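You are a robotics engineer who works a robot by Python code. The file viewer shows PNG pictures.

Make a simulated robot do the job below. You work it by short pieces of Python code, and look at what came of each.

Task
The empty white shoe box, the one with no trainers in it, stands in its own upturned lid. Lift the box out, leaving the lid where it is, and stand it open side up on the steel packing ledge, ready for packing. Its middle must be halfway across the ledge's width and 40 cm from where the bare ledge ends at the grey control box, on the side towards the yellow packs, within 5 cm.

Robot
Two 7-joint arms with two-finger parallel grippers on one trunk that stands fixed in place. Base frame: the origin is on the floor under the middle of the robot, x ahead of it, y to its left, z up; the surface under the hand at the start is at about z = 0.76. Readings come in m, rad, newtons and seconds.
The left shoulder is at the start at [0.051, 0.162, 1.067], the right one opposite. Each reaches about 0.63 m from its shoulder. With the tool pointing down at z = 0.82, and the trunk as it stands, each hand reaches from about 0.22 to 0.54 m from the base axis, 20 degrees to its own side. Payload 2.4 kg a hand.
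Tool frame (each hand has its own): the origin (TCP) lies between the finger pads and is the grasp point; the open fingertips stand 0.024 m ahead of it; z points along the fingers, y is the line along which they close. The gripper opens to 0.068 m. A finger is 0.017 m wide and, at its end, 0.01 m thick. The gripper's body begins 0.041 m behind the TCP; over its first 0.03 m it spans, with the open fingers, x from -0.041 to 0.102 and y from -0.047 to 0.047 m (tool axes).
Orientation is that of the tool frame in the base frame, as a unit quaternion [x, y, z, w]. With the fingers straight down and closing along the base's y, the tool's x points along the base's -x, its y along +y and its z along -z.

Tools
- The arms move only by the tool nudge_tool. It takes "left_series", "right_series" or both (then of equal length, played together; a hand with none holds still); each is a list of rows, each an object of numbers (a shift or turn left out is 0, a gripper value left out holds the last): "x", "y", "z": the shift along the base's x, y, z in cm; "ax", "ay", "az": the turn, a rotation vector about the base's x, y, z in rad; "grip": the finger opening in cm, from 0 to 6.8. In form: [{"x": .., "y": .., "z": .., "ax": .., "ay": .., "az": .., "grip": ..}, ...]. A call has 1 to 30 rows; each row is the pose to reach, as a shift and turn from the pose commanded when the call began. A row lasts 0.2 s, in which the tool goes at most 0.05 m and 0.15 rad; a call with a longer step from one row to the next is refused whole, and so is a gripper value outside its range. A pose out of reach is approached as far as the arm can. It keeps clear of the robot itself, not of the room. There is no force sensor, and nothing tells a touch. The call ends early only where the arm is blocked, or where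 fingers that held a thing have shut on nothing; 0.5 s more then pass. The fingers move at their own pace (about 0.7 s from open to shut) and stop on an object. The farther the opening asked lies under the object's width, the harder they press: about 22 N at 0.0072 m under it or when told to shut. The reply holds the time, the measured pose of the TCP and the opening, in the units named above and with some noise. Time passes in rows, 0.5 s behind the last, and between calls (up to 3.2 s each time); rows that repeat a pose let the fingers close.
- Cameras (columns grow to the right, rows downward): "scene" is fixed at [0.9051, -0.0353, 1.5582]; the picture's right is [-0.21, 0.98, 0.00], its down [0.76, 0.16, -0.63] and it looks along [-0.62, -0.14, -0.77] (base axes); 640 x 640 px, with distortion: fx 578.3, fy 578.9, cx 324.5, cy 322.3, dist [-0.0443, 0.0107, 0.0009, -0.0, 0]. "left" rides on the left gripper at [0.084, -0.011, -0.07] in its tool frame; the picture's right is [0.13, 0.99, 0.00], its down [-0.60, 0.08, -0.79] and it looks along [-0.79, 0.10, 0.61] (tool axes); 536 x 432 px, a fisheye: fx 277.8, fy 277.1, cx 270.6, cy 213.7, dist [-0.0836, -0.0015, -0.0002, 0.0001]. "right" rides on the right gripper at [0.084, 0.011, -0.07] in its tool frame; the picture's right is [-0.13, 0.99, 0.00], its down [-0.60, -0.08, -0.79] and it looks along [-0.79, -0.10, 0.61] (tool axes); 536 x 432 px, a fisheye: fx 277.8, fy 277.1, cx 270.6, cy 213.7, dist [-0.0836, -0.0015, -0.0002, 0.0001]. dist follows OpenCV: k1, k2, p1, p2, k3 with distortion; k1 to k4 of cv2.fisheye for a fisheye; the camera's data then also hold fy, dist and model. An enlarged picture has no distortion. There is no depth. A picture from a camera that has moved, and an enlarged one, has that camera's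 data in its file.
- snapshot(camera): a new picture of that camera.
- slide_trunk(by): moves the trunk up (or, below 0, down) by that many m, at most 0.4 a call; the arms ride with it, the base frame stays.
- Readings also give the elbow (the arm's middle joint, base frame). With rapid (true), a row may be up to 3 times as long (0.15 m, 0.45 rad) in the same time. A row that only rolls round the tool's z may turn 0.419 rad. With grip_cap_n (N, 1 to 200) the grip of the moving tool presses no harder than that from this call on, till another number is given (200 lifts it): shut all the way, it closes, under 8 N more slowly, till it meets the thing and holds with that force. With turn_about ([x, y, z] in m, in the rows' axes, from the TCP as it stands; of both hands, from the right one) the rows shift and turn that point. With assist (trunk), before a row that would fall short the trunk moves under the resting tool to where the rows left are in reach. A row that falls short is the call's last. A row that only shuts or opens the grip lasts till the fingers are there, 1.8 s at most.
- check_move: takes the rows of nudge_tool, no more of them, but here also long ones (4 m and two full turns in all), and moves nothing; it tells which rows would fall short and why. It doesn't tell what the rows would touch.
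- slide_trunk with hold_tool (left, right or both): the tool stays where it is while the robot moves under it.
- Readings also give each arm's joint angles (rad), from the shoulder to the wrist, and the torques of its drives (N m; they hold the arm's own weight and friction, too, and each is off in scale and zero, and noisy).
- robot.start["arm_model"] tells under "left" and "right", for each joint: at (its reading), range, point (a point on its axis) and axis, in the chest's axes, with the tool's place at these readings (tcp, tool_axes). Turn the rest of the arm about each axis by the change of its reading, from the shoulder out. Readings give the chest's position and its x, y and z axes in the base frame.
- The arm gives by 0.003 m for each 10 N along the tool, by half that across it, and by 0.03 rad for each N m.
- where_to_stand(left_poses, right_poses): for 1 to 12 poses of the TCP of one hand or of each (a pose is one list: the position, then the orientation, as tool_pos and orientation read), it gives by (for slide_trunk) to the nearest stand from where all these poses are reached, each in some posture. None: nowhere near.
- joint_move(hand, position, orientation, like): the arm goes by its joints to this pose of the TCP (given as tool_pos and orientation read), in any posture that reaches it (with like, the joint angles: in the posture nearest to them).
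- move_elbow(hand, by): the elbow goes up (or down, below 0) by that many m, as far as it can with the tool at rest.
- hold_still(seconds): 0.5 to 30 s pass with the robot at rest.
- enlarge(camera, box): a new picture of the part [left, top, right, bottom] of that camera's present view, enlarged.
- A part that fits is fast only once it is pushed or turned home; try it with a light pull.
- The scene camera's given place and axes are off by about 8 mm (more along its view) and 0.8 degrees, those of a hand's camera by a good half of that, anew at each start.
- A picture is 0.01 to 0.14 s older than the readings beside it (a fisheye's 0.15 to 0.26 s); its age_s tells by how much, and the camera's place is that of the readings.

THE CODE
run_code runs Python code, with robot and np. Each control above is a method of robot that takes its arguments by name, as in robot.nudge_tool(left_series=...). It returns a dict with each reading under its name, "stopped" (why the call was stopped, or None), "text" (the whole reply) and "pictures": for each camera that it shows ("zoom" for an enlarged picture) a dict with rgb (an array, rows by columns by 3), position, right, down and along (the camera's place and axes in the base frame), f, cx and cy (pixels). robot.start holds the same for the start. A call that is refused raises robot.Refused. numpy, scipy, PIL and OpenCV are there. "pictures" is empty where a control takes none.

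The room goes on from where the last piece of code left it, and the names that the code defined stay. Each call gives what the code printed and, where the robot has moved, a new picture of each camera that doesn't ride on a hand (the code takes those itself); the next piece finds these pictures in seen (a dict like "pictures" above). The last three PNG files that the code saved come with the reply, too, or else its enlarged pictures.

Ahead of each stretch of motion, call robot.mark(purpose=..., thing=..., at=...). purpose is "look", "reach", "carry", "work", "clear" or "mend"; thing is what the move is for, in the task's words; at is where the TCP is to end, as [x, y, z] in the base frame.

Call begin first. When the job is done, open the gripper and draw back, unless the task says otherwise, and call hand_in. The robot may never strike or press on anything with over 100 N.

Request:
begin()

```text
The code runs in /workdir/runs/start0.
clock: 0.0
left_tool_pos: [0.3385, 0.0765, 1.0779]
left_orientation: [0.0, 1.0, 0.002, 0.001]
left_width: 0.0681
left_joint angles: [2.316, 0.517, -1.723, 1.602, 2.121, -1.723, 1.087]
left_joint torques: [7.2, -0.79, 3.72, -2.08, -0.04, -0.09, -0.02]
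left_elbow: [0.2343, 0.2588, 1.1928]
right_tool_pos: [0.3806, -0.2492, 0.9872]
right_orientation: [0.001, 1.0, -0.001, 0.0]
right_width: 0.068
right_joint angles: [1.587, 0.934, -1.073, 1.562, -1.642, 1.99, -2.543]
right_joint torques: [11.16, 0.05, 3.08, 0.42, -0.02, 0.01, -0.05]
right_elbow: [0.2112, -0.3404, 1.0617]
trunk travel left (down, up): [-0.282, 0.567]
chest position: [0.0171, -0.0016, 1.0711]
chest axes: [[0.9936, -0.0001, -0.1128], [0.0002, 1.0, 0.0011], [0.1128, -0.0011, 0.9936]]
at 0 s; pictures: scene
```

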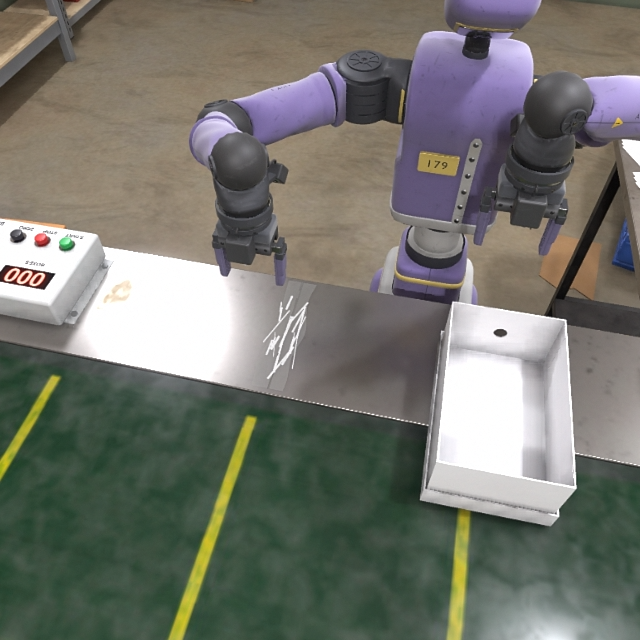

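```python
from PIL import Image
import cv2
print(robot.start.keys())
for k,v in robot.start.items():
    if k not in ('pictures',): print(k, v)
P={}
for c in ['scene','left','right']:
    r=robot.snapshot(camera=c)
    p=r['pictures'][c]; P[c]=p
    print(c,{k:v for k,v in p.items() if k!='rgb'})
    Image.fromarray(p['rgb']).resize((p['rgb'].shape[1]*2,p['rgb'].shape[0]*2),Image.LANCZOS).save(c+'0.png')
```

```text
dict_keys(['stopped', 'text', 'clock', 'left_tool_pos', 'left_orientation', 'left_width', 'left_joint angles', 'left_joint torques', 'left_elbow', 'right_tool_pos', 'right_orientation', 'right_width', 'right_joint angles', 'right_joint torques', 'right_elbow', 'trunk travel left (down, up)', 'chest position', 'chest axes', 'pictures', 'arm_model'])
stopped None
text clock: 0.0
left_tool_pos: [0.3385, 0.0765, 1.0779]
left_orientation: [0.0, 1.0, 0.002, 0.001]
left_width: 0.0681
left_joint angles: [2.316, 0.517, -1.723, 1.602, 2.121, -1.723, 1.087]
left_joint torques: [7.2, -0.79, 3.72, -2.08, -0.04, -0.09, -0.02]
left_elbow: [0.2343, 0.2588, 1.1928]
right_tool_pos: [0.3806, -0.2492, 0.9872]
right_orientation: [0.001, 1.0, -0.001, 0.0]
right_width: 0.068
right_joint angles: [1.587, 0.934, -1.073, 1.562, -1.642, 1.99, -2.543]
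right_joint torques: [11.16, 0.05, 3.08, 0.42, -0.02, 0.01, -0.05]
right_elbow: [0.2112, -0.3404, 1.0617]
trunk travel left (down, up): [-0.282, 0.567]
chest position: [0.0171, -0.0016, 1.0711]
chest axes: [[0.9936, -0.0001, -0.1128], [0.0002, 1.0, 0.0011], [0.1128, -0.0011, 0.9936]]
clock 0.0
left_tool_pos [0.3385, 0.0765, 1.0779]
left_orientation [0.0, 1.0, 0.002, 0.001]
left_width 0.0681
left_joint angles [2.316, 0.517, -1.723, 1.602, 2.121, -1.723, 1.087]
left_joint torques [7.2, -0.79, 3.72, -2.08, -0.04, -0.09, -0.02]
left_elbow [0.2343, 0.2588, 1.1928]
right_tool_pos [0.3806, -0.2492, 0.9872]
right_orientation [0.001, 1.0, -0.001, 0.0]
right_width 0.068
right_joint angles [1.587, 0.934, -1.073, 1.562, -1.642, 1.99, -2.543]
right_joint torques [11.16, 0.05, 3.08, 0.42, -0.02, 0.01, -0.05]
right_elbow [0.2112, -0.3404, 1.0617]
trunk travel left (down, up) [-0.282, 0.567]
chest position [0.0171, -0.0016, 1.0711]
chest axes [[0.9936, -0.0001, -0.1128], [0.0002, 1.0, 0.0011], [0.1128, -0.0011, 0.9936]]
arm_model {'left': {'at': [2.31535, 0.51609, -1.72177, 1.60239, 2.12023, -1.72247, 1.08664], 'range': [[-1.15192, 2.96706], [-0.40143, 2.56563], [-2.56563, 2.56563], [0.03491, 2.51327], [-2.86234, 2.86234], [-2.00713, 2.00713], [-3.00197, 3.00197]], 'point': [[0.0335, 0.1022, -0.0009], [0.0335, 0.1634, -0.0009], [0.0799, 0.1988, 0.0408], [0.2004, 0.259, 0.1436], [0.249, 0.2094, 0.1729], [0.3155, 0.0781, 0.2024], [0.3211, 0.0781, 0.1477]], 'axis': [[-0.0001, -1.0, 0.0011], [-0.6684, 0.0009, 0.7438], [-0.647, -0.494, -0.5808], [0.6055, 0.13, -0.7851], [-0.4427, 0.8748, -0.1967], [-0.8802, -0.4659, -0.0909], [-0.1022, -0.0009, 0.9948]], 'slides': [False, False, False, False, False, False, False], 'tcp': [0.3325, 0.0782, 0.0373], 'tool_axes': [[-0.9948, -0.0004, -0.1022], [-0.0005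, 1.0, 0.0008], [0.1022, 0.0009, -0.9948]]}, 'right': {'at': [1.58581, 0.93375, -1.07338, 1.56224, -1.64148, 1.9902, -2.54242], 'range': [[-1.15192, 2.96706], [-0.40143, 2.56563], [-2.56563, 2.56563], [0.03491, 2.51327], [-2.86234, 2.86234], [-2.00713, 2.00713], [-3.00197, 3.00197]], 'point': [[0.0335, -0.1, -0.0006], [0.0335, -0.1611, -0.0006], [0.0762, -0.2188, -0.0004], [0.1942, -0.3397, 0.0125], [0.2598, -0.3244, 0.0463], [0.3665, -0.2469, 0.1181], [0.372, -0.2471, 0.0634]], 'axis': [[-0.0001, -1.0, 0.0011], [0.0025, -0.0011, -1.0], [0.5948, -0.8039, 0.0024], [-0.3858, -0.2829, 0.8781], [0.7103, 0.5163, 0.4784], [-0.56, 0.8263, -0.0603], [0.1003, -0.0047, -0.9949]], 'slides': [False, False, False, False, False, False, False], 'tcp': [0.3831, -0.2476, -0.047], 'tool_axes': [[-0.995, 0.0009, -0.1003], [0.0013, 1.0, -0.0046], [0.1003, -0.0047, -0.9949]]}}
scene {'position': array([ 0.9051, -0.0353,  1.5582]), 'right': array([-0.2131,  0.977 ,  0.    ]), 'down': array([ 0.7553,  0.1648, -0.6343]), 'along': array([-0.6197, -0.1352, -0.7731]), 'f': 578.3, 'cx': 324.5, 'cy': 322.3, 'fy': 578.9, 'dist': array([-0.0443,  0.0107,  0.0009, -0.    ,  0.    ]), 'model': 'radial', 'age_s': 0.071}
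left {'position': array([0.2545, 0.0635, 1.1467]), 'right': array([-0.1284,  0.9917,  0.0026]), 'down': array([0.6009, 0.0757, 0.7958]), 'along': array([ 0.789 ,  0.1038, -0.6056]), 'f': 277.8, 'cx': 270.6, 'cy': 213.7, 'fy': 277.1, 'dist': array([-0.0836, -0.0015, -0.0002,  0.0001]), 'model': 'fisheye', 'age_s': 0.222}
right {'position': array([ 0.2959, -0.2387,  1.0577]), 'right': array([ 0.1319,  0.9913, -0.0021]), 'down': array([ 0.6016, -0.0784,  0.7949]), 'along': array([ 0.7878, -0.106 , -0.6068]), 'f': 277.8, 'cx': 270.6, 'cy': 213.7, 'fy': 277.1, 'dist': array([-0.0836, -0.0015, -0.0002,  0.0001]), 'model': 'fisheye', 'age_s': 0.179}
at 0 s; pictures: scene0.png, left0.png, right0.png
```

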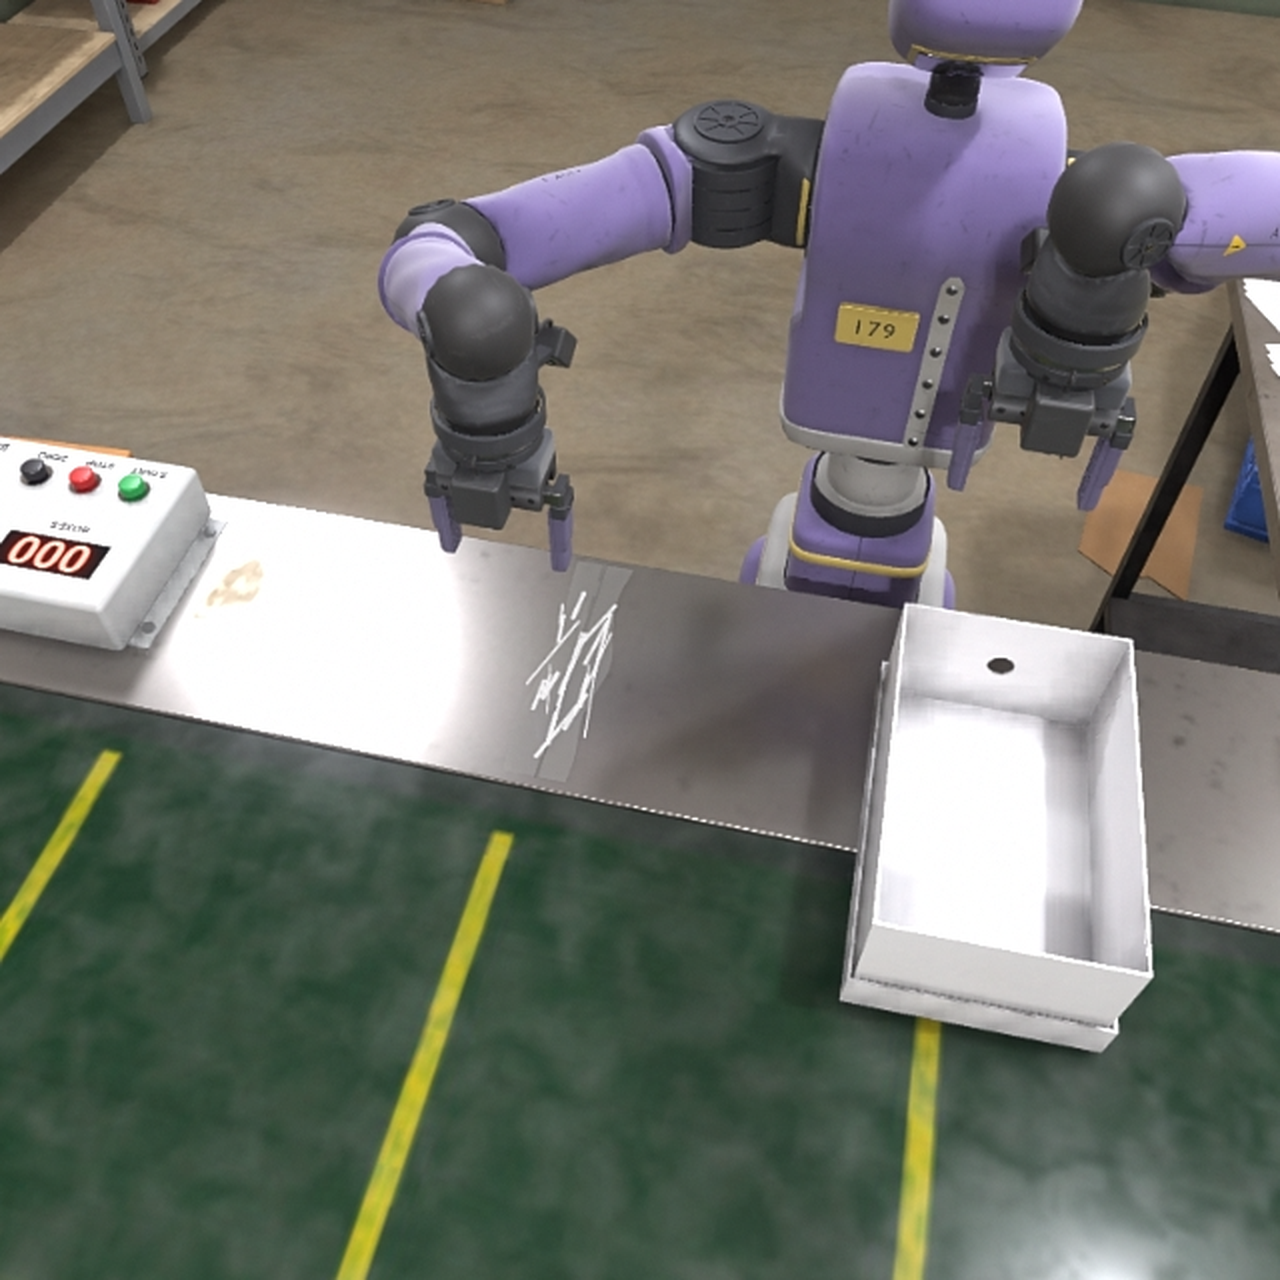

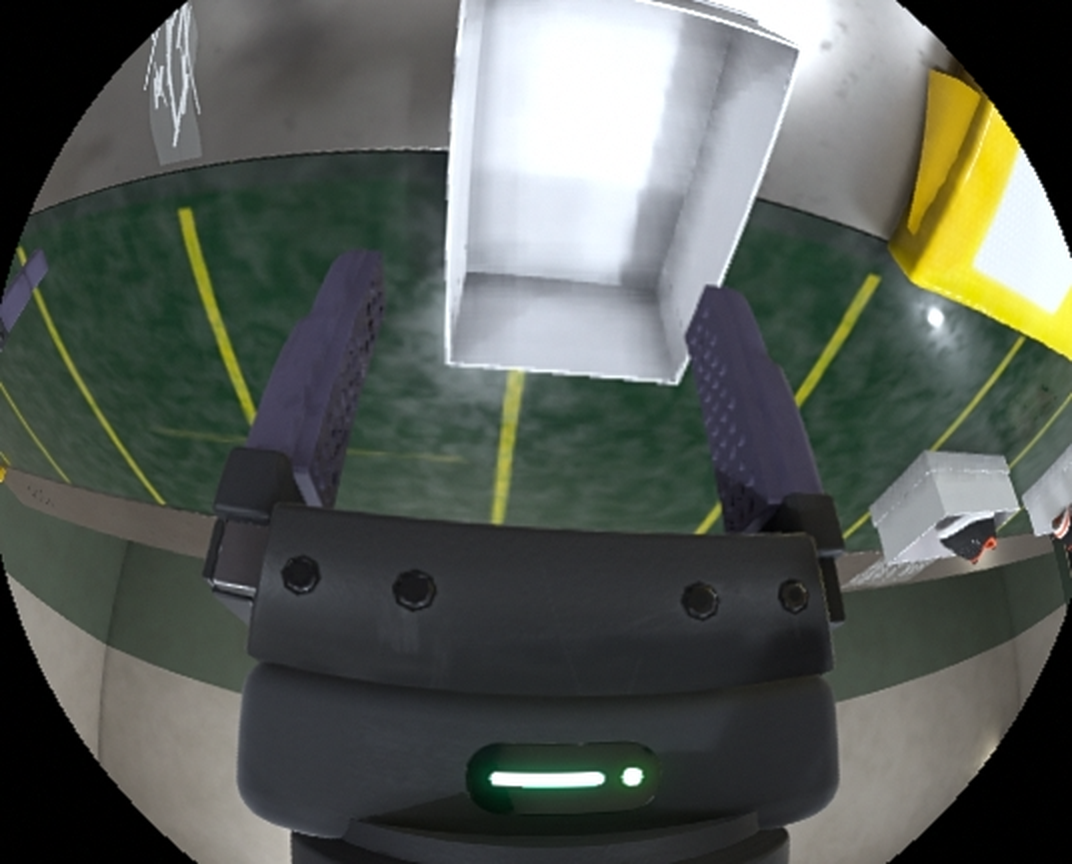

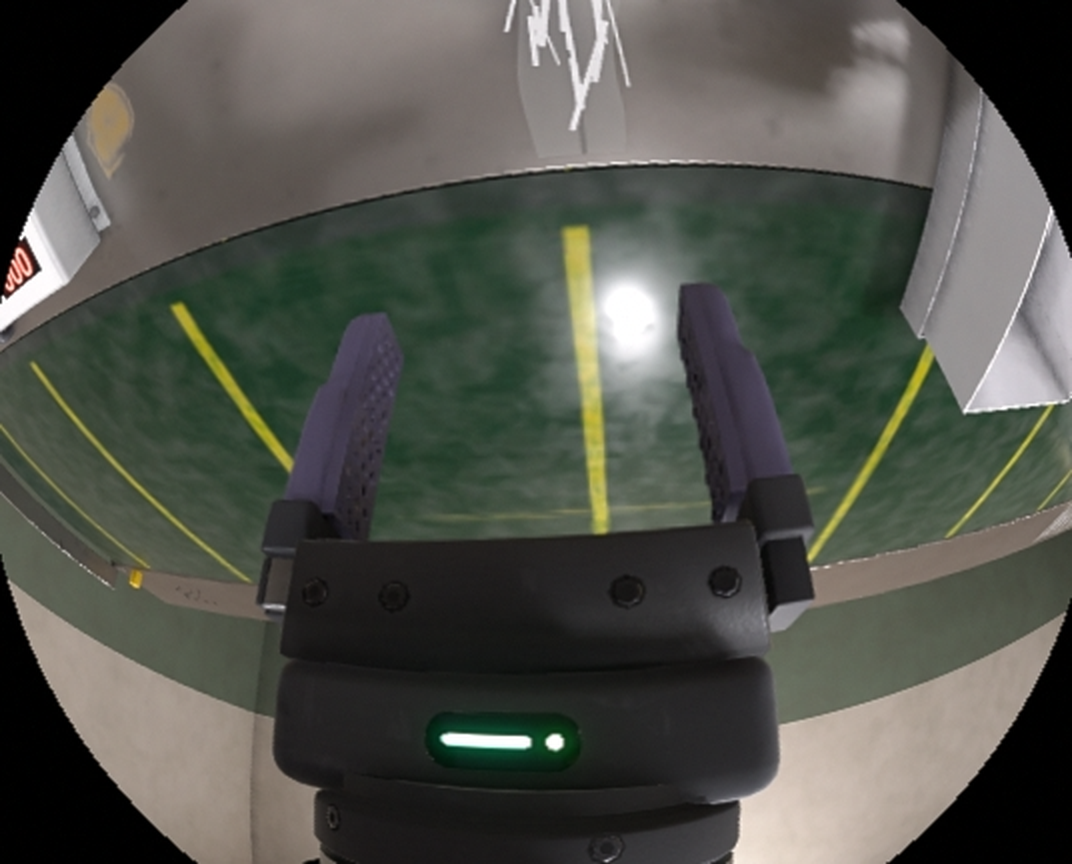

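```python
Z={}
def zoom(c,box,name):
    r=robot.enlarge(camera=c,box=box); p=r['pictures']['zoom']; Z[name]=p
    print(name,p['rgb'].shape,{k:v for k,v in p.items() if k!='rgb'})
    Image.fromarray(p['rgb']).save(name+'.png'); return p
zoom('scene',[380,290,620,530],'zbox')
zoom('scene',[0,200,160,360],'zctl')
zoom('right',[400,0,536,230],'zr')
```

```text
zbox (640, 640, 3) {'position': array([ 0.9051, -0.0353,  1.5582]), 'right': array([-0.2131,  0.977 ,  0.    ]), 'down': array([ 0.7553,  0.1648, -0.6343]), 'along': array([-0.6197, -0.1352, -0.7731]), 'f': 1512.9, 'cx': -145.4, 'cy': 87.3, 'age_s': 0.071}
zctl (640, 640, 3) {'position': array([ 0.9051, -0.0353,  1.5582]), 'right': array([-0.2131,  0.977 ,  0.    ]), 'down': array([ 0.7553,  0.1648, -0.6343]), 'along': array([-0.6197, -0.1352, -0.7731]), 'f': 2249.8, 'cx': 1282.1, 'cy': 487.7, 'age_s': 0.071}
zr (536, 536, 3) {'position': array([ 0.2959, -0.2387,  1.0577]), 'right': array([ 0.1319,  0.9913, -0.0021]), 'down': array([ 0.6016, -0.0784,  0.7949]), 'along': array([ 0.7878, -0.106 , -0.6068]), 'f': 237.8, 'cx': 25.8, 'cy': 509.8, 'age_s': 0.179}
at 0 s; pictures: zbox.png, zctl.png, zr.png
```

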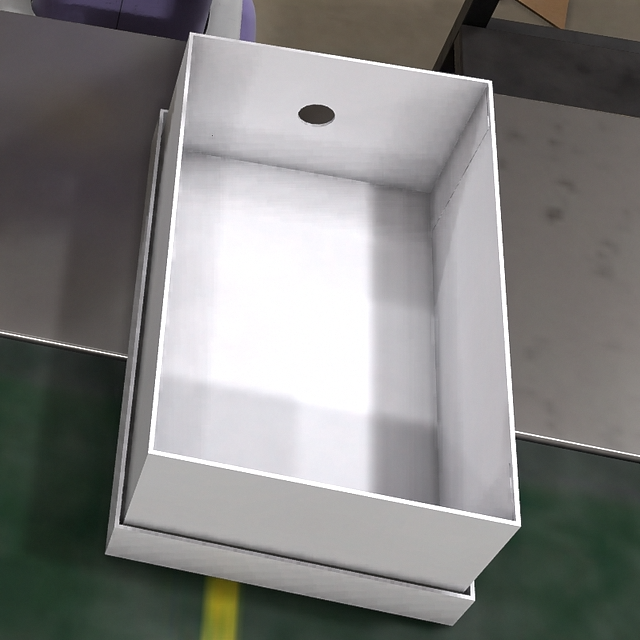

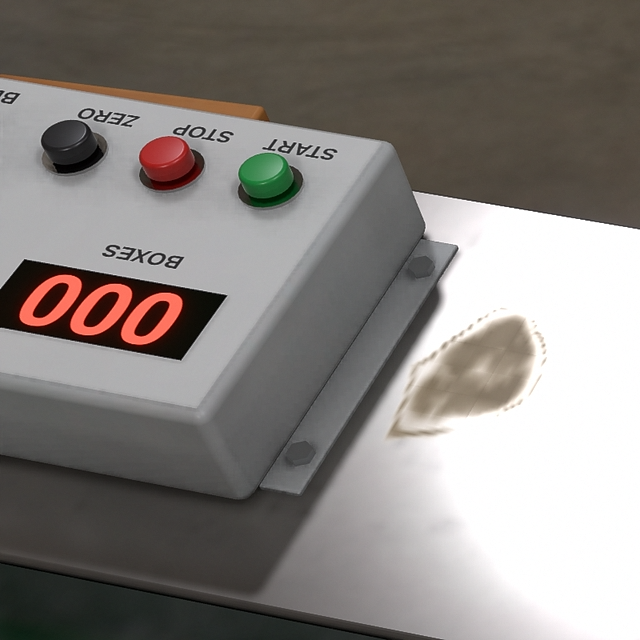

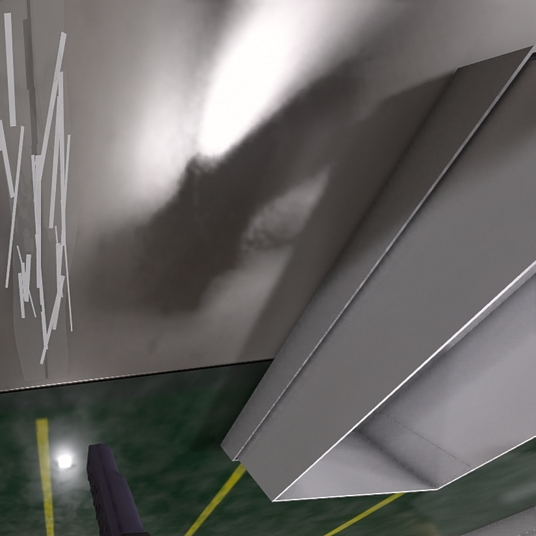

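```python
def ray(p,u,v):
    fx=p['f']; fy=p.get('fy',fx)
    K=np.array([[fx,0,p['cx']],[0,fy,p['cy']],[0,0,1.]])
    pt=np.array([[[u,v]]],float)
    if p.get('model')=='fisheye': x,y=cv2.fisheye.undistortPoints(pt,K,np.array(p['dist'],float))[0,0]
    elif 'dist' in p: x,y=cv2.undistortPoints(pt,K,np.array(p['dist'],float))[0,0]
    else: x,y=(u-p['cx'])/fx,(v-p['cy'])/fy
    d=x*np.array(p['right'])+y*np.array(p['down'])+np.array(p['along'])
    return np.array(p['position'],float),d/np.linalg.norm(d)
def onz(p,u,v,z):
    o,d=ray(p,u,v); return o+d*(z-o[2])/d[2]
def tri(*obs):
    A=np.zeros((3,3));b=np.zeros(3);rs=[ray(*o) for o in obs]
    for o,d in rs:
        M=np.eye(3)-np.outer(d,d);A+=M;b+=M@o
    X=np.linalg.solve(A,b)
    return X,[round(float(np.linalg.norm(np.cross(X-o,d))),4) for o,d in rs]
def proj(p,X):
    X=np.array(X,float)-p['position']
    c=np.array([X@p['right'],X@p['down'],X@p['along']])
    fx=p['f']; fy=p.get('fy',fx)
    K=np.array([[fx,0,p['cx']],[0,fy,p['cy']],[0,0,1.]])
    if p.get('model')=='fisheye': return cv2.fisheye.projectPoints(c.reshape(1,1,3),np.zeros(3),np.zeros(3),K,np.array(p['dist'],float))[0].ravel()
    return cv2.projectPoints(c.reshape(1,1,3),np.zeros(3),np.zeros(3),K,np.array(p.get('dist',np.zeros(5)),float))[0].ravel()
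np.set_printoptions(precision=4,suppress=True)
zoom('left',[205,0,415,210],'zl')
zoom('left',[40,0,160,120],'zl2')
zoom('right',[220,0,360,140],'zr2')
```

```text
zl (536, 536, 3) {'position': array([0.2545, 0.0635, 1.1467]), 'right': array([-0.1284,  0.9917,  0.0026]), 'down': array([0.6009, 0.0757, 0.7958]), 'along': array([ 0.789 ,  0.1038, -0.6056]), 'f': 400.4, 'cx': 153.5, 'cy': 541.2, 'age_s': 0.222}
zl2 (536, 536, 3) {'position': array([0.2545, 0.0635, 1.1467]), 'right': array([-0.1284,  0.9917,  0.0026]), 'down': array([0.6009, 0.0757, 0.7958]), 'along': array([ 0.789 ,  0.1038, -0.6056]), 'f': 304.4, 'cx': 652.6, 'cy': 652.6, 'age_s': 0.222}
zr2 (536, 536, 3) {'position': array([ 0.2959, -0.2387,  1.0577]), 'right': array([ 0.1319,  0.9913, -0.0021]), 'down': array([ 0.6016, -0.0784,  0.7949]), 'along': array([ 0.7878, -0.106 , -0.6068]), 'f': 608.6, 'cx': 199.7, 'cy': 703.1, 'age_s': 0.179}
at 0 s; pictures: zl.png, zl2.png, zr2.png
```

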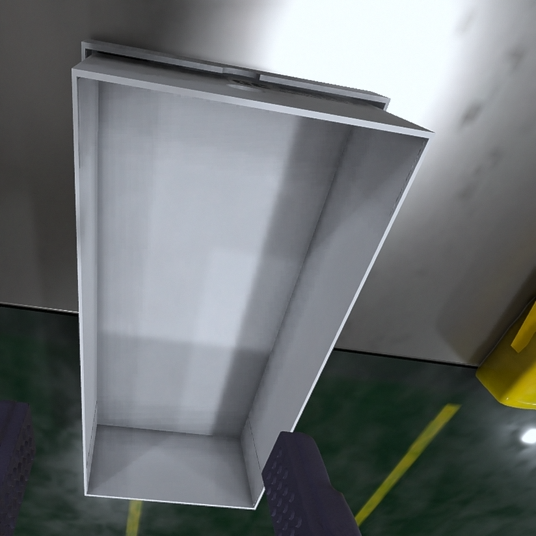

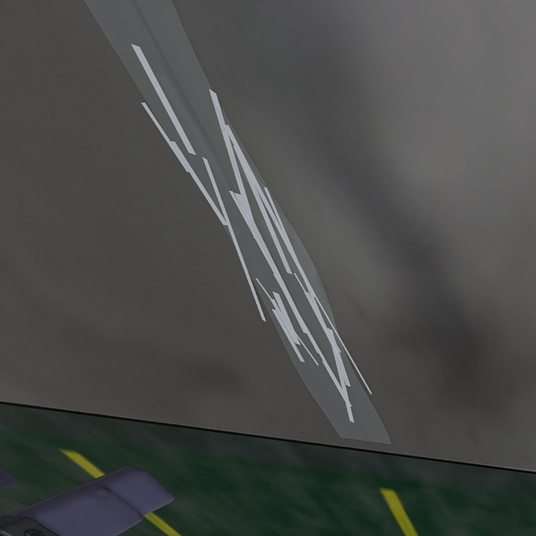

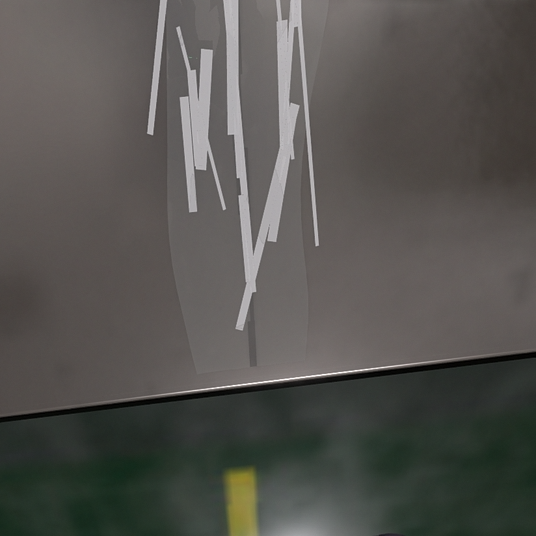

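```python
zoom('scene',[200,270,360,430],'ztape')
zoom('right',[0,30,140,170],'zr3')
zoom('scene',[400,440,490,530],'zcorner')
```

```text
ztape (640, 640, 3) {'position': array([ 0.9051, -0.0353,  1.5582]), 'right': array([-0.2131,  0.977 ,  0.    ]), 'down': array([ 0.7553,  0.1648, -0.6343]), 'along': array([-0.6197, -0.1352, -0.7731]), 'f': 2307.1, 'cx': 498.2, 'cy': 209.3, 'age_s': 0.071}
zr3 (536, 536, 3) {'position': array([ 0.2959, -0.2387,  1.0577]), 'right': array([ 0.1319,  0.9913, -0.0021]), 'down': array([ 0.6016, -0.0784,  0.7949]), 'along': array([ 0.7878, -0.106 , -0.6068]), 'f': 272.4, 'cx': 583.9, 'cy': 583.9, 'age_s': 0.179}
zcorner (640, 640, 3) {'position': array([ 0.9051, -0.0353,  1.5582]), 'right': array([-0.2131,  0.977 ,  0.    ]), 'down': array([ 0.7553,  0.1648, -0.6343]), 'along': array([-0.6197, -0.1352, -0.7731]), 'f': 4053.8, 'cx': -530.5, 'cy': -825.9, 'age_s': 0.071}
at 0 s; pictures: ztape.png, zr3.png, zcorner.png
```

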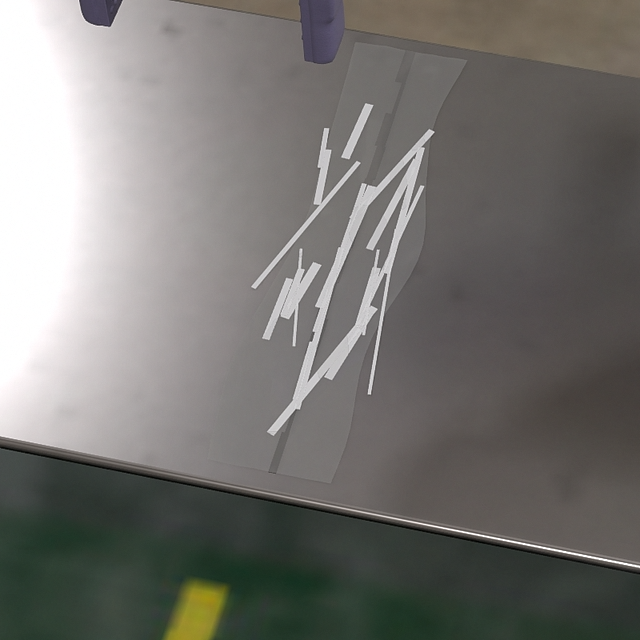

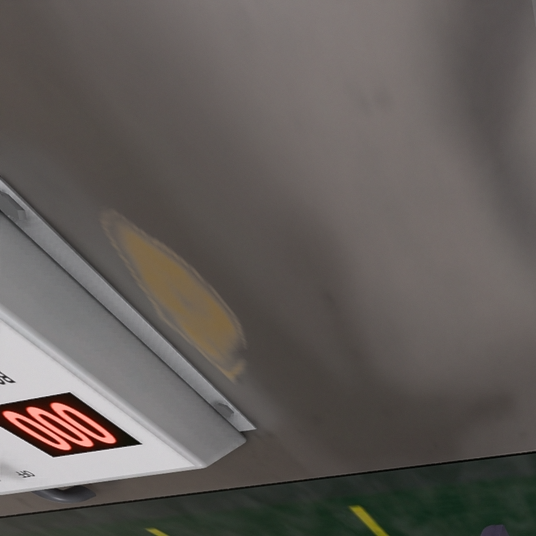

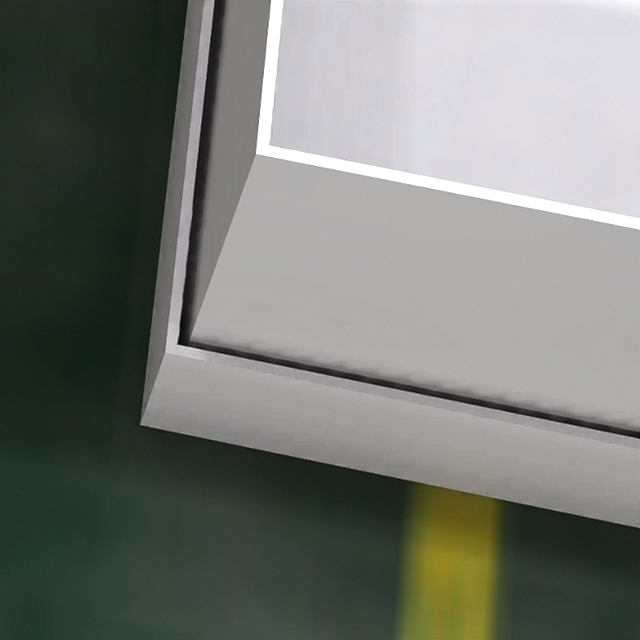

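```python
from scipy.optimize import least_squares
from scipy.spatial.transform import Rotation as Rot
obs={
'A':[('zbox',189,33),('zl',72,68)],
'B':[('zbox',493,80),('zl',434,133)],
'C':[('zbox',521,526),('zl',254,509),('zr',437,489)],
'D':[('zbox',149,454),('zl',84,495),('zr',273,501),('zcorner',256,153)],
'lidA':[('zbox',161,109),('zl',82,41)],
'lidD':[('zcorner',165,351),('zr',233,461)],
'lidDbot':[('zcorner',141,425),('zr',221,445)],
't1':[('ztape',272,434),('zl2',351,422),('zr2',239,330)],
't2':[('ztape',371,394),('zl2',370,393),('zr2',317,246)],
't3':[('ztape',253,288),('zl2',264,321),('zr2',150,134)],
't4':[('ztape',432,131),('zl2',212,91),('zr',64,33)],
't5':[('ztape',369,104),('zl2',135,45),('zr',8,13)],
'flange':[('zctl',300,493),('zr3',256,429)],
'bolt':[('zctl',300,452),('zr3',225,409)],
'disp':[('zctl',181,360),('zr3',141,444)],
'disp2':[('zctl',227,296),('zr3',69,393)],
'y1':[('ztape',208,583),('zr2',241,469),('zl2',387,489)],
}
for k,o in obs.items(): print(k,*tri(*[(Z[n],u,v) for n,u,v in o]))
camof={n:('scene' if p['position'][2]>1.5 else 'left' if p['position'][1]>0 else 'right') for n,p in Z.items()}
cams=['scene','left','right']
def corr(p,c):
    q=dict(p);R=Rot.from_rotvec(c[3:]).as_matrix()
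    q['position']=p['position']+c[:3]
    for k in('right','down','along'): q[k]=R@p[k]
    return q
keys=list(obs)
X0=np.array([tri(*[(Z[n],u,v) for n,u,v in obs[k]])[0] for k in keys])
def res(x):
    C=x[:18].reshape(3,6);X=x[18:].reshape(-1,3);r=[]
    for k,Xk in zip(keys,X):
        for n,u,v in obs[k]:
            r+=list((proj(corr(Z[n],C[cams.index(camof[n])]),Xk)-[u,v])/1.0)
    r+=list(C[0,:3]/.006)+list(C[0,3:]/.009)
    for i in(1,2): r+=list(C[i,:3]/.003)+list(C[i,3:]/.005)
    return np.array(r)
s=least_squares(res,np.r_[np.zeros(18),X0.ravel()],x_scale=0.01)
CC=s.x[:18].reshape(3,6);XX=dict(zip(keys,s.x[18:].reshape(-1,3)))
print(CC,np.sqrt(np.mean(s.fun**2)))
for k in keys: print(k,XX[k])
```

```text
A [0.2732 0.0317 0.8753] [0.0011, 0.0011]
B [0.2709 0.2075 0.8716] [0.0034, 0.0034]
C [0.5538 0.2076 0.8705] [0.0046, 0.0047, 0.0071]
D [0.5521 0.0328 0.8719] [0.0022, 0.0038, 0.006, 0.0021]
lidA [0.2682 0.0274 0.7944] [0.0009, 0.0009]
lidD [0.5591 0.0263 0.7965] [0.0027, 0.0027]
lidDbot [0.5591 0.0265 0.7604] [0.0024, 0.0024]
t1 [ 0.4059 -0.2376  0.7624] [0.0026, 0.0052, 0.0051]
t2 [ 0.3782 -0.2033  0.7626] [0.0022, 0.0058, 0.006]
t3 [ 0.3368 -0.2645  0.7635] [0.0044, 0.0057, 0.0059]
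t4 [ 0.235  -0.2106  0.7644] [0.0045, 0.0058, 0.0079]
t5 [ 0.226  -0.2416  0.7648] [0.0055, 0.0059, 0.0079]
flange [ 0.3743 -0.6001  0.7646] [0.009, 0.009]
bolt [ 0.3537 -0.6102  0.7656] [0.0098, 0.0098]
disp [ 0.3558 -0.6475  0.821 ] [0.0092, 0.0092]
disp2 [ 0.3164 -0.6472  0.8214] [0.0094, 0.0094]
y1 [ 0.4765 -0.2427  0.758 ] [0.0039, 0.0045, 0.0052]
[[ 0.001  -0.0023 -0.0071  0.0074 -0.0056  0.0041]
 [ 0.0045  0.0031  0.0002  0.0007 -0.0046 -0.0023]
 [-0.0047 -0.0025  0.0016 -0.0022  0.0018  0.0063]] 0.5667259878115404
A [0.2792 0.0328 0.8665]
B [0.2776 0.2092 0.8679]
C [0.5564 0.2104 0.8686]
D [0.5576 0.0353 0.8684]
lidA [0.2744 0.0289 0.7855]
lidD [0.5622 0.0305 0.7877]
lidDbot [0.5622 0.0308 0.7504]
t1 [ 0.4108 -0.2391  0.7512]
t2 [ 0.3825 -0.2043  0.7514]
t3 [ 0.3398 -0.2676  0.7508]
t4 [ 0.2347 -0.2131  0.7509]
t5 [ 0.2255 -0.245   0.7511]
flange [ 0.3766 -0.6074  0.7524]
bolt [ 0.356  -0.6175  0.7542]
disp [ 0.3582 -0.653   0.8115]
disp2 [ 0.3182 -0.6528  0.8118]
y1 [ 0.4827 -0.244   0.7491]
at 0 s; pictures: none, as the robot has not moved
```

```python
zoom('scene',[200,200,310,310],'zfr')
zoom('scene',[465,160,575,270],'zfl')
zoom('scene',[490,450,590,550],'zc2')
for n,h in(('zfr','right'),('zfl','left')):
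    t=np.array(robot.start[h+'_tool_pos'])
    im=Z[n]['rgb'].copy()
    for sy in(-1,1):
        for dx in(-.0085,.0085):
            for dy in(.034,.044):
                X=t+[dx,sy*dy,-.024]
                a=proj(Z[n],X);b=proj(corr(Z[n],CC[0]),X)
                cv2.circle(im,tuple(int(round(v)) for v in a),2,(255,0,0),-1)
                cv2.circle(im,tuple(int(round(v)) for v in b),2,(0,255,0),-1)
    Image.fromarray(im).save(n+'.png')
```

```text
zfr (640, 640, 3) {'position': array([ 0.9051, -0.0353,  1.5582]), 'right': array([-0.2131,  0.977 ,  0.    ]), 'down': array([ 0.7553,  0.1648, -0.6343]), 'along': array([-0.6197, -0.1352, -0.7731]), 'f': 3347.5, 'cx': 723.9, 'cy': 710.6, 'age_s': 0.071}
zfl (640, 640, 3) {'position': array([ 0.9051, -0.0353,  1.5582]), 'right': array([-0.2131,  0.977 ,  0.    ]), 'down': array([ 0.7553,  0.1648, -0.6343]), 'along': array([-0.6197, -0.1352, -0.7731]), 'f': 3288.0, 'cx': -801.3, 'cy': 936.0, 'age_s': 0.071}
zc2 (640, 640, 3) {'position': array([ 0.9051, -0.0353,  1.5582]), 'right': array([-0.2131,  0.977 ,  0.    ]), 'down': array([ 0.7553,  0.1648, -0.6343]), 'along': array([-0.6197, -0.1352, -0.7731]), 'f': 3591.3, 'cx': -1033.1, 'cy': -794.2, 'age_s': 0.071}
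at 0 s; pictures: zc2.png, zfr.png, zfl.png
```

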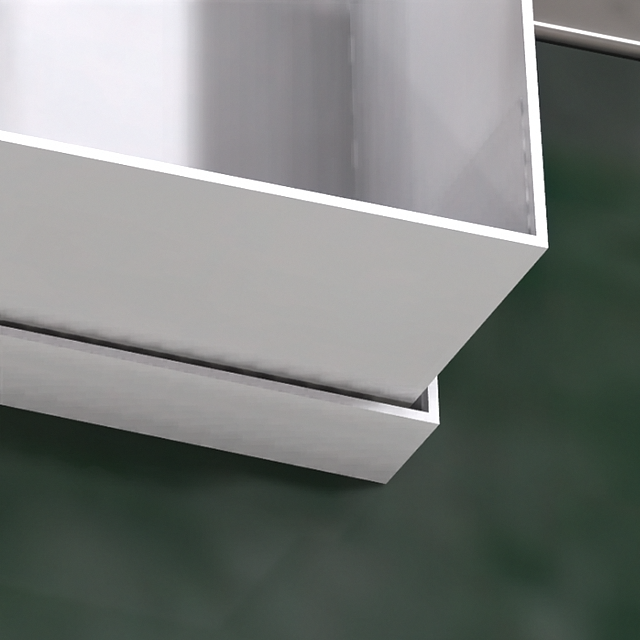

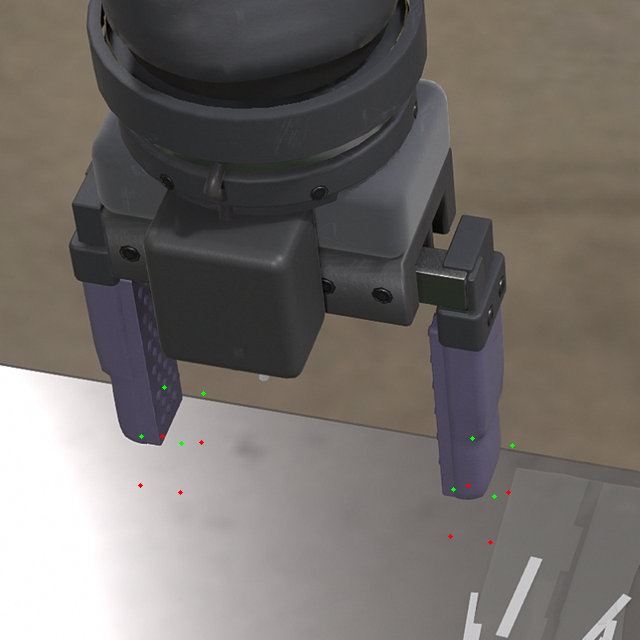

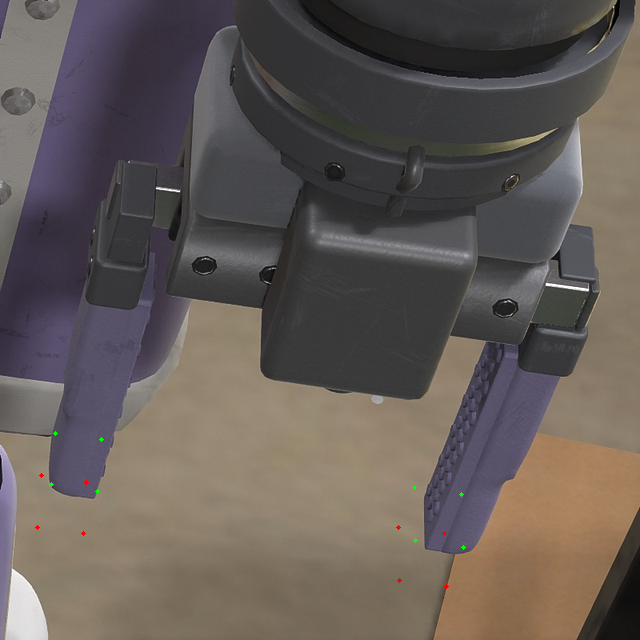

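```python
tipobs=[('zfr','right',302,469),('zfl','left',260,523.5)]
def res2(x):
    r=list(res(x));C=x[:18].reshape(3,6);X=dict(zip(keys,x[18:].reshape(-1,3)))
    for n,h,u,v in tipobs:
        r+=list((proj(corr(Z[n],C[0]),np.array(robot.start[h+'_tool_pos'])+[.0085,0,-.024])-[u,v])/4)
    zs=np.array([X[k][2] for k in('t1','t2','t3','t4','t5')]);r+=list((zs-zs.mean())/.0005)
    zs=np.array([X[k][2] for k in'ABCD']);r+=list((zs-zs.mean())/.001)
    return np.array(r)
s=least_squares(res2,s.x,x_scale=0.01)
CC=s.x[:18].reshape(3,6);XX=dict(zip(keys,s.x[18:].reshape(-1,3)))
print(CC,np.sqrt(np.mean(s.fun**2)),s.fun[-13:])
for k in keys: print(k,XX[k])
zt=np.mean([XX[k][2] for k in('t1','t2','t3','t4','t5')])
S=lambda n:corr(Z[n],CC[0])
print('near edge',onz(S('ztape'),170,0,zt),onz(S('ztape'),639,77,zt),onz(S('zctl'),415,191,zt),onz(S('zctl'),639,228,zt),onz(S('zbox'),639,119,zt))
print('far edge',onz(S('ztape'),0,444,zt),onz(S('ztape'),639,572,zt),onz(S('zctl'),0,561,zt),onz(S('zctl'),380,638,zt),onz(S('zbox'),639,459,zt))
print('flange',onz(S('zctl'),300,494,zt+.001),onz(S('zctl'),459,246,zt+.002),'body',onz(S('zctl'),261,487,zt+.002),onz(S('zctl'),424,239,zt+.002))
print('lidC',onz(S('zc2'),439,423,XX['lidD'][2]),onz(S('zc2'),387,484,zt), 'C',onz(S('zc2'),548,247,XX['C'][2]),onz(S('zc2'),533,233,XX['C'][2]))
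print('lidB',onz(corr(Z['zl'],CC[1]),391,98,XX['lidD'][2]))
print('yellow',onz(corr(Z['zl'],CC[1]),476,372,zt))
```

```text
[[-0.0046 -0.0022 -0.0121  0.0088 -0.0041  0.0052]
 [ 0.0043  0.0025 -0.0003  0.0011 -0.0031 -0.0013]
 [-0.0051 -0.0003  0.0016 -0.0014  0.0029  0.0076]] 0.5745412159546144 [ 0.7594  0.4548 -0.4872 -0.4261 -0.0124  0.1648 -0.2496 -0.0098  0.107
 -0.6653  0.2494  0.3186  0.0974]
A [0.2785 0.0327 0.8695]
B [0.2767 0.2073 0.8704]
C [0.5527 0.209  0.8704]
D [0.5541 0.0354 0.8702]
lidA [0.2736 0.0288 0.7887]
lidD [0.5586 0.0307 0.7903]
lidDbot [0.5585 0.0311 0.7533]
t1 [ 0.4089 -0.2364  0.7542]
t2 [ 0.3809 -0.202   0.7543]
t3 [ 0.3387 -0.2647  0.7541]
t4 [ 0.2345 -0.2109  0.7542]
t5 [ 0.2254 -0.2425  0.7543]
flange [ 0.3755 -0.6012  0.755 ]
bolt [ 0.3551 -0.6112  0.7568]
disp [ 0.3574 -0.6465  0.8135]
disp2 [ 0.3178 -0.6464  0.8138]
y1 [ 0.4801 -0.2412  0.7519]
near edge [ 0.1826 -0.3519  0.7542] [ 0.181  -0.1252  0.7542] [ 0.1827 -0.6406  0.7542] [ 0.182  -0.5203  0.7542] [0.1821 0.3434 0.7542]
far edge [ 0.4383 -0.3425  0.7542] [ 0.439  -0.0778  0.7542] [ 0.4394 -0.7111  0.7542] [ 0.4402 -0.53    0.7542] [0.4369 0.3187 0.7542]
flange [ 0.3761 -0.6009  0.7552] [ 0.2156 -0.6003  0.7562] body [ 0.377  -0.6192  0.7562] [ 0.215  -0.6192  0.7562]
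lidC [0.557  0.2133 0.7903] [0.5572 0.2136 0.7542] C [0.5525 0.2089 0.8704] [0.5502 0.2061 0.8704]
lidB [0.2715 0.2124 0.7903]
yellow [0.4411 0.4305 0.7542]
at 0 s; pictures: none, as the robot has not moved
```

```python
pl=P['left']
for X in ([0.273,0.12,0.79],[0.273,0.03,0.79],[0.273,0.21,0.79]): print(proj(corr(pl,CC[1]),X))
zoom('left',[270,0,350,40],'zgap')
zoom('scene',[450,460,530,540],'zgap2')
zoom('scene',[400,360,480,440],'zgap3')
```

```text
[312.084   -8.8038]
[238.5011 -16.6562]
[378.5289   9.5226]
zgap (536, 536, 3) {'position': array([0.2545, 0.0635, 1.1467]), 'right': array([-0.1284,  0.9917,  0.0026]), 'down': array([0.6009, 0.0757, 0.7958]), 'along': array([ 0.789 ,  0.1038, -0.6056]), 'f': 1265.1, 'cx': 3.8, 'cy': 1466.3, 'age_s': 0.222}
zgap2 (640, 640, 3) {'position': array([ 0.9051, -0.0353,  1.5582]), 'right': array([-0.2131,  0.977 ,  0.    ]), 'down': array([ 0.7553,  0.1648, -0.6343]), 'along': array([-0.6197, -0.1352, -0.7731]), 'f': 4529.4, 'cx': -986.9, 'cy': -1081.2, 'age_s': 0.071}
zgap3 (640, 640, 3) {'position': array([ 0.9051, -0.0353,  1.5582]), 'right': array([-0.2131,  0.977 ,  0.    ]), 'down': array([ 0.7553,  0.1648, -0.6343]), 'along': array([-0.6197, -0.1352, -0.7731]), 'f': 4585.6, 'cx': -599.1, 'cy': -297.6, 'age_s': 0.071}
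at 0 s; pictures: zgap.png, zgap2.png, zgap3.png
```

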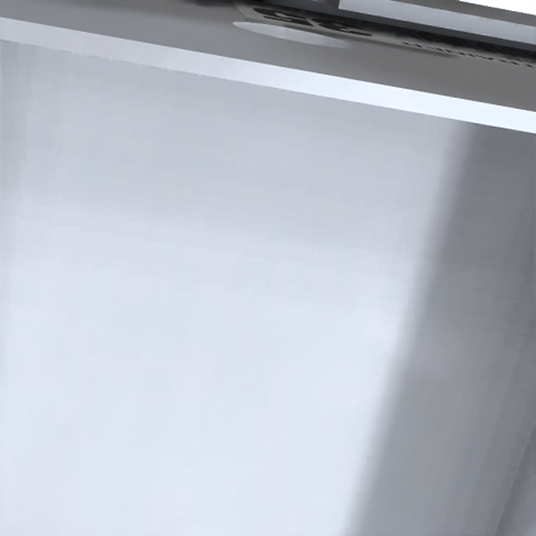

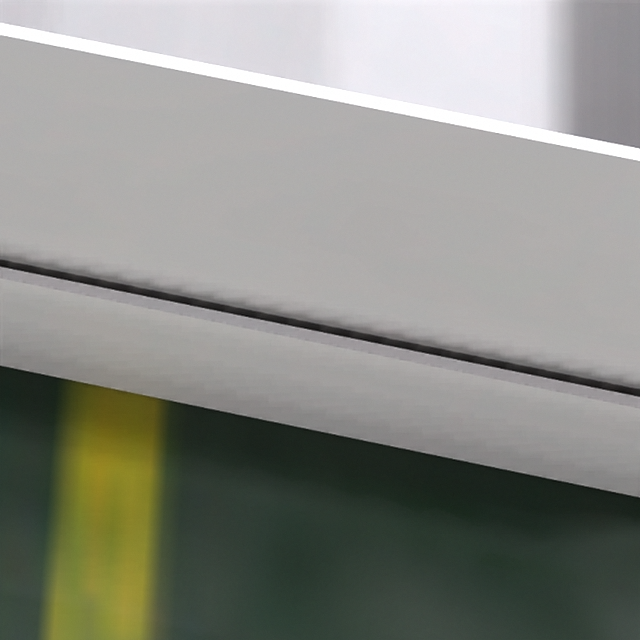

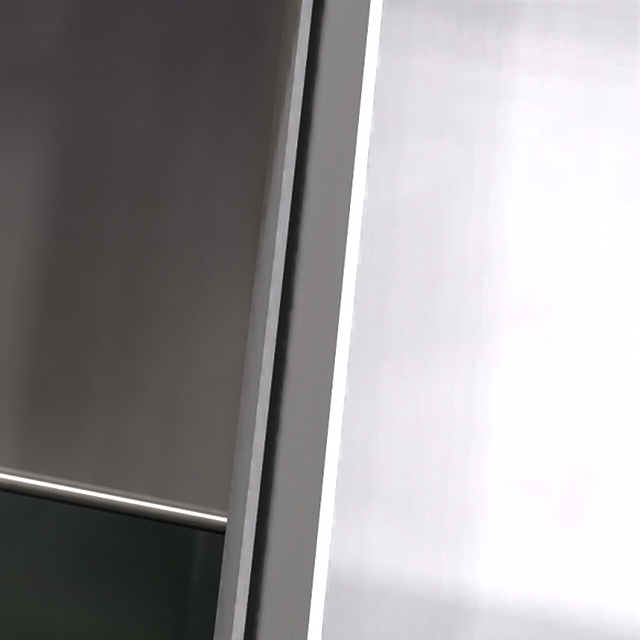

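```python
L0=np.array(robot.start['left_tool_pos'])
def row(p,p0,**k):
    d=(np.array(p)-p0)*100
    return dict(x=float(d[0]),y=float(d[1]),z=float(d[2]),**k)
way=[[.415,.207,.93],[.415,.207,.846],[.415,.207,.905],[.36,.04,.905],[.3105,-.119,.88],[.3105,-.119,.843],[.3105,-.119,.93],[.32,.0,1.0]]
r=robot.check_move(left_series=[row(p,L0) for p in way]);print(r['text'])
R0=np.array(robot.start['right_tool_pos'])
wayr=[[.416,.035,.93],[.416,.035,.846],[.416,.035,.905],[.3105,-.291,.88],[.3105,-.291,.843]]
r=robot.check_move(right_series=[row(p,R0) for p in wayr]);print(r['text'])
```

```text
every row is in reach
every row is in reach
at 0 s; pictures: scene
```

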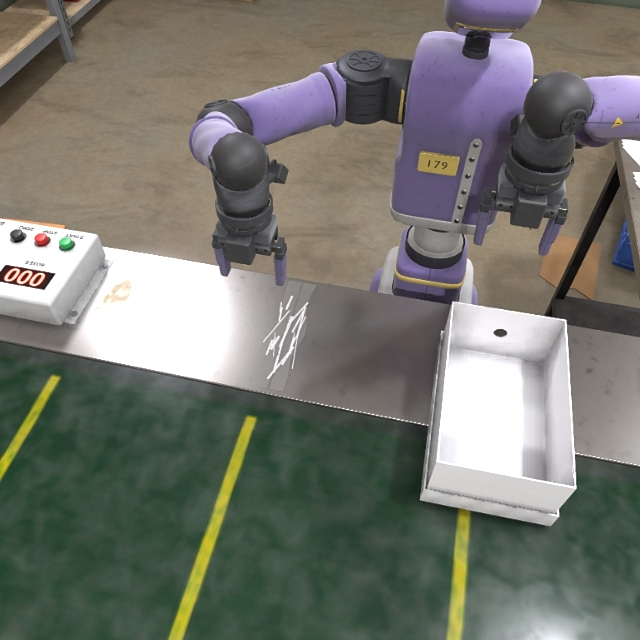

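```python
def ease(t): return t*t*(3-2*t)
def bez(Ps,t):
    Ps=[np.array(p,float) for p in Ps]
    while len(Ps)>1: Ps=[a+(b-a)*t for a,b in zip(Ps,Ps[1:])]
    return Ps[0]
pre=np.array([.415,.207,.915])
ctrl=[L0,[.405,.19,1.03],pre]
N=10
rows=[row(bez(ctrl,ease(i/N)),L0,grip=6.8-2.8*min(1,i/6)) for i in range(1,N+1)]
robot.mark(purpose='reach',thing='empty white shoe box',at=[.415,.207,.846])
r=robot.nudge_tool(left_series=rows);print(r['text'])
cur=r
p=robot.snapshot(camera='left')['pictures']['left'];P['l1']=p
Image.fromarray(p['rgb']).resize((1072,864),Image.LANCZOS).save('l1.png')
zoom('scene',[480,270,640,430],'zs1');
```

```text
clock: 3.2
left_tool_pos: [0.4176, 0.2075, 0.9141]
left_orientation: [0.0, 1.0, 0.002, 0.002]
left_width: 0.0398
left_joint angles: [1.915, 0.778, -1.899, 1.431, 1.752, -1.431, 0.616]
left_joint torques: [8.54, -0.8, 3.84, -0.82, -0.1, -0.02, 0.04]
left_elbow: [0.2371, 0.3098, 1.1011]
right_tool_pos: [0.3804, -0.2487, 0.987]
right_orientation: [0.001, 1.0, -0.002, 0.0]
right_width: 0.068
right_joint angles: [1.581, 0.937, -1.073, 1.569, -1.642, 1.986, -2.541]
right_joint torques: [11.06, 0.27, 2.98, 0.4, 0.01, 0.02, -0.04]
right_elbow: [0.2138, -0.3405, 1.0617]
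left joints allow a turn about the tool's z of: [3.665, -2.443]
trunk travel left (down, up): [-0.282, 0.567]
chest position: [0.018, 0.0006, 1.0724]
chest axes: [[0.9936, 0.0, -0.1126], [0.0, 1.0, 0.0003], [0.1126, -0.0003, 0.9936]]
zs1 (640, 640, 3) {'position': array([ 0.9051, -0.0353,  1.5582]), 'right': array([-0.2131,  0.977 ,  0.    ]), 'down': array([ 0.7553,  0.1648, -0.6343]), 'along': array([-0.6197, -0.1352, -0.7731]), 'f': 2259.0, 'cx': -609.5, 'cy': 210.9, 'age_s': 0.064}
at 3 s; pictures: scene, l1.png, zs1.png
```

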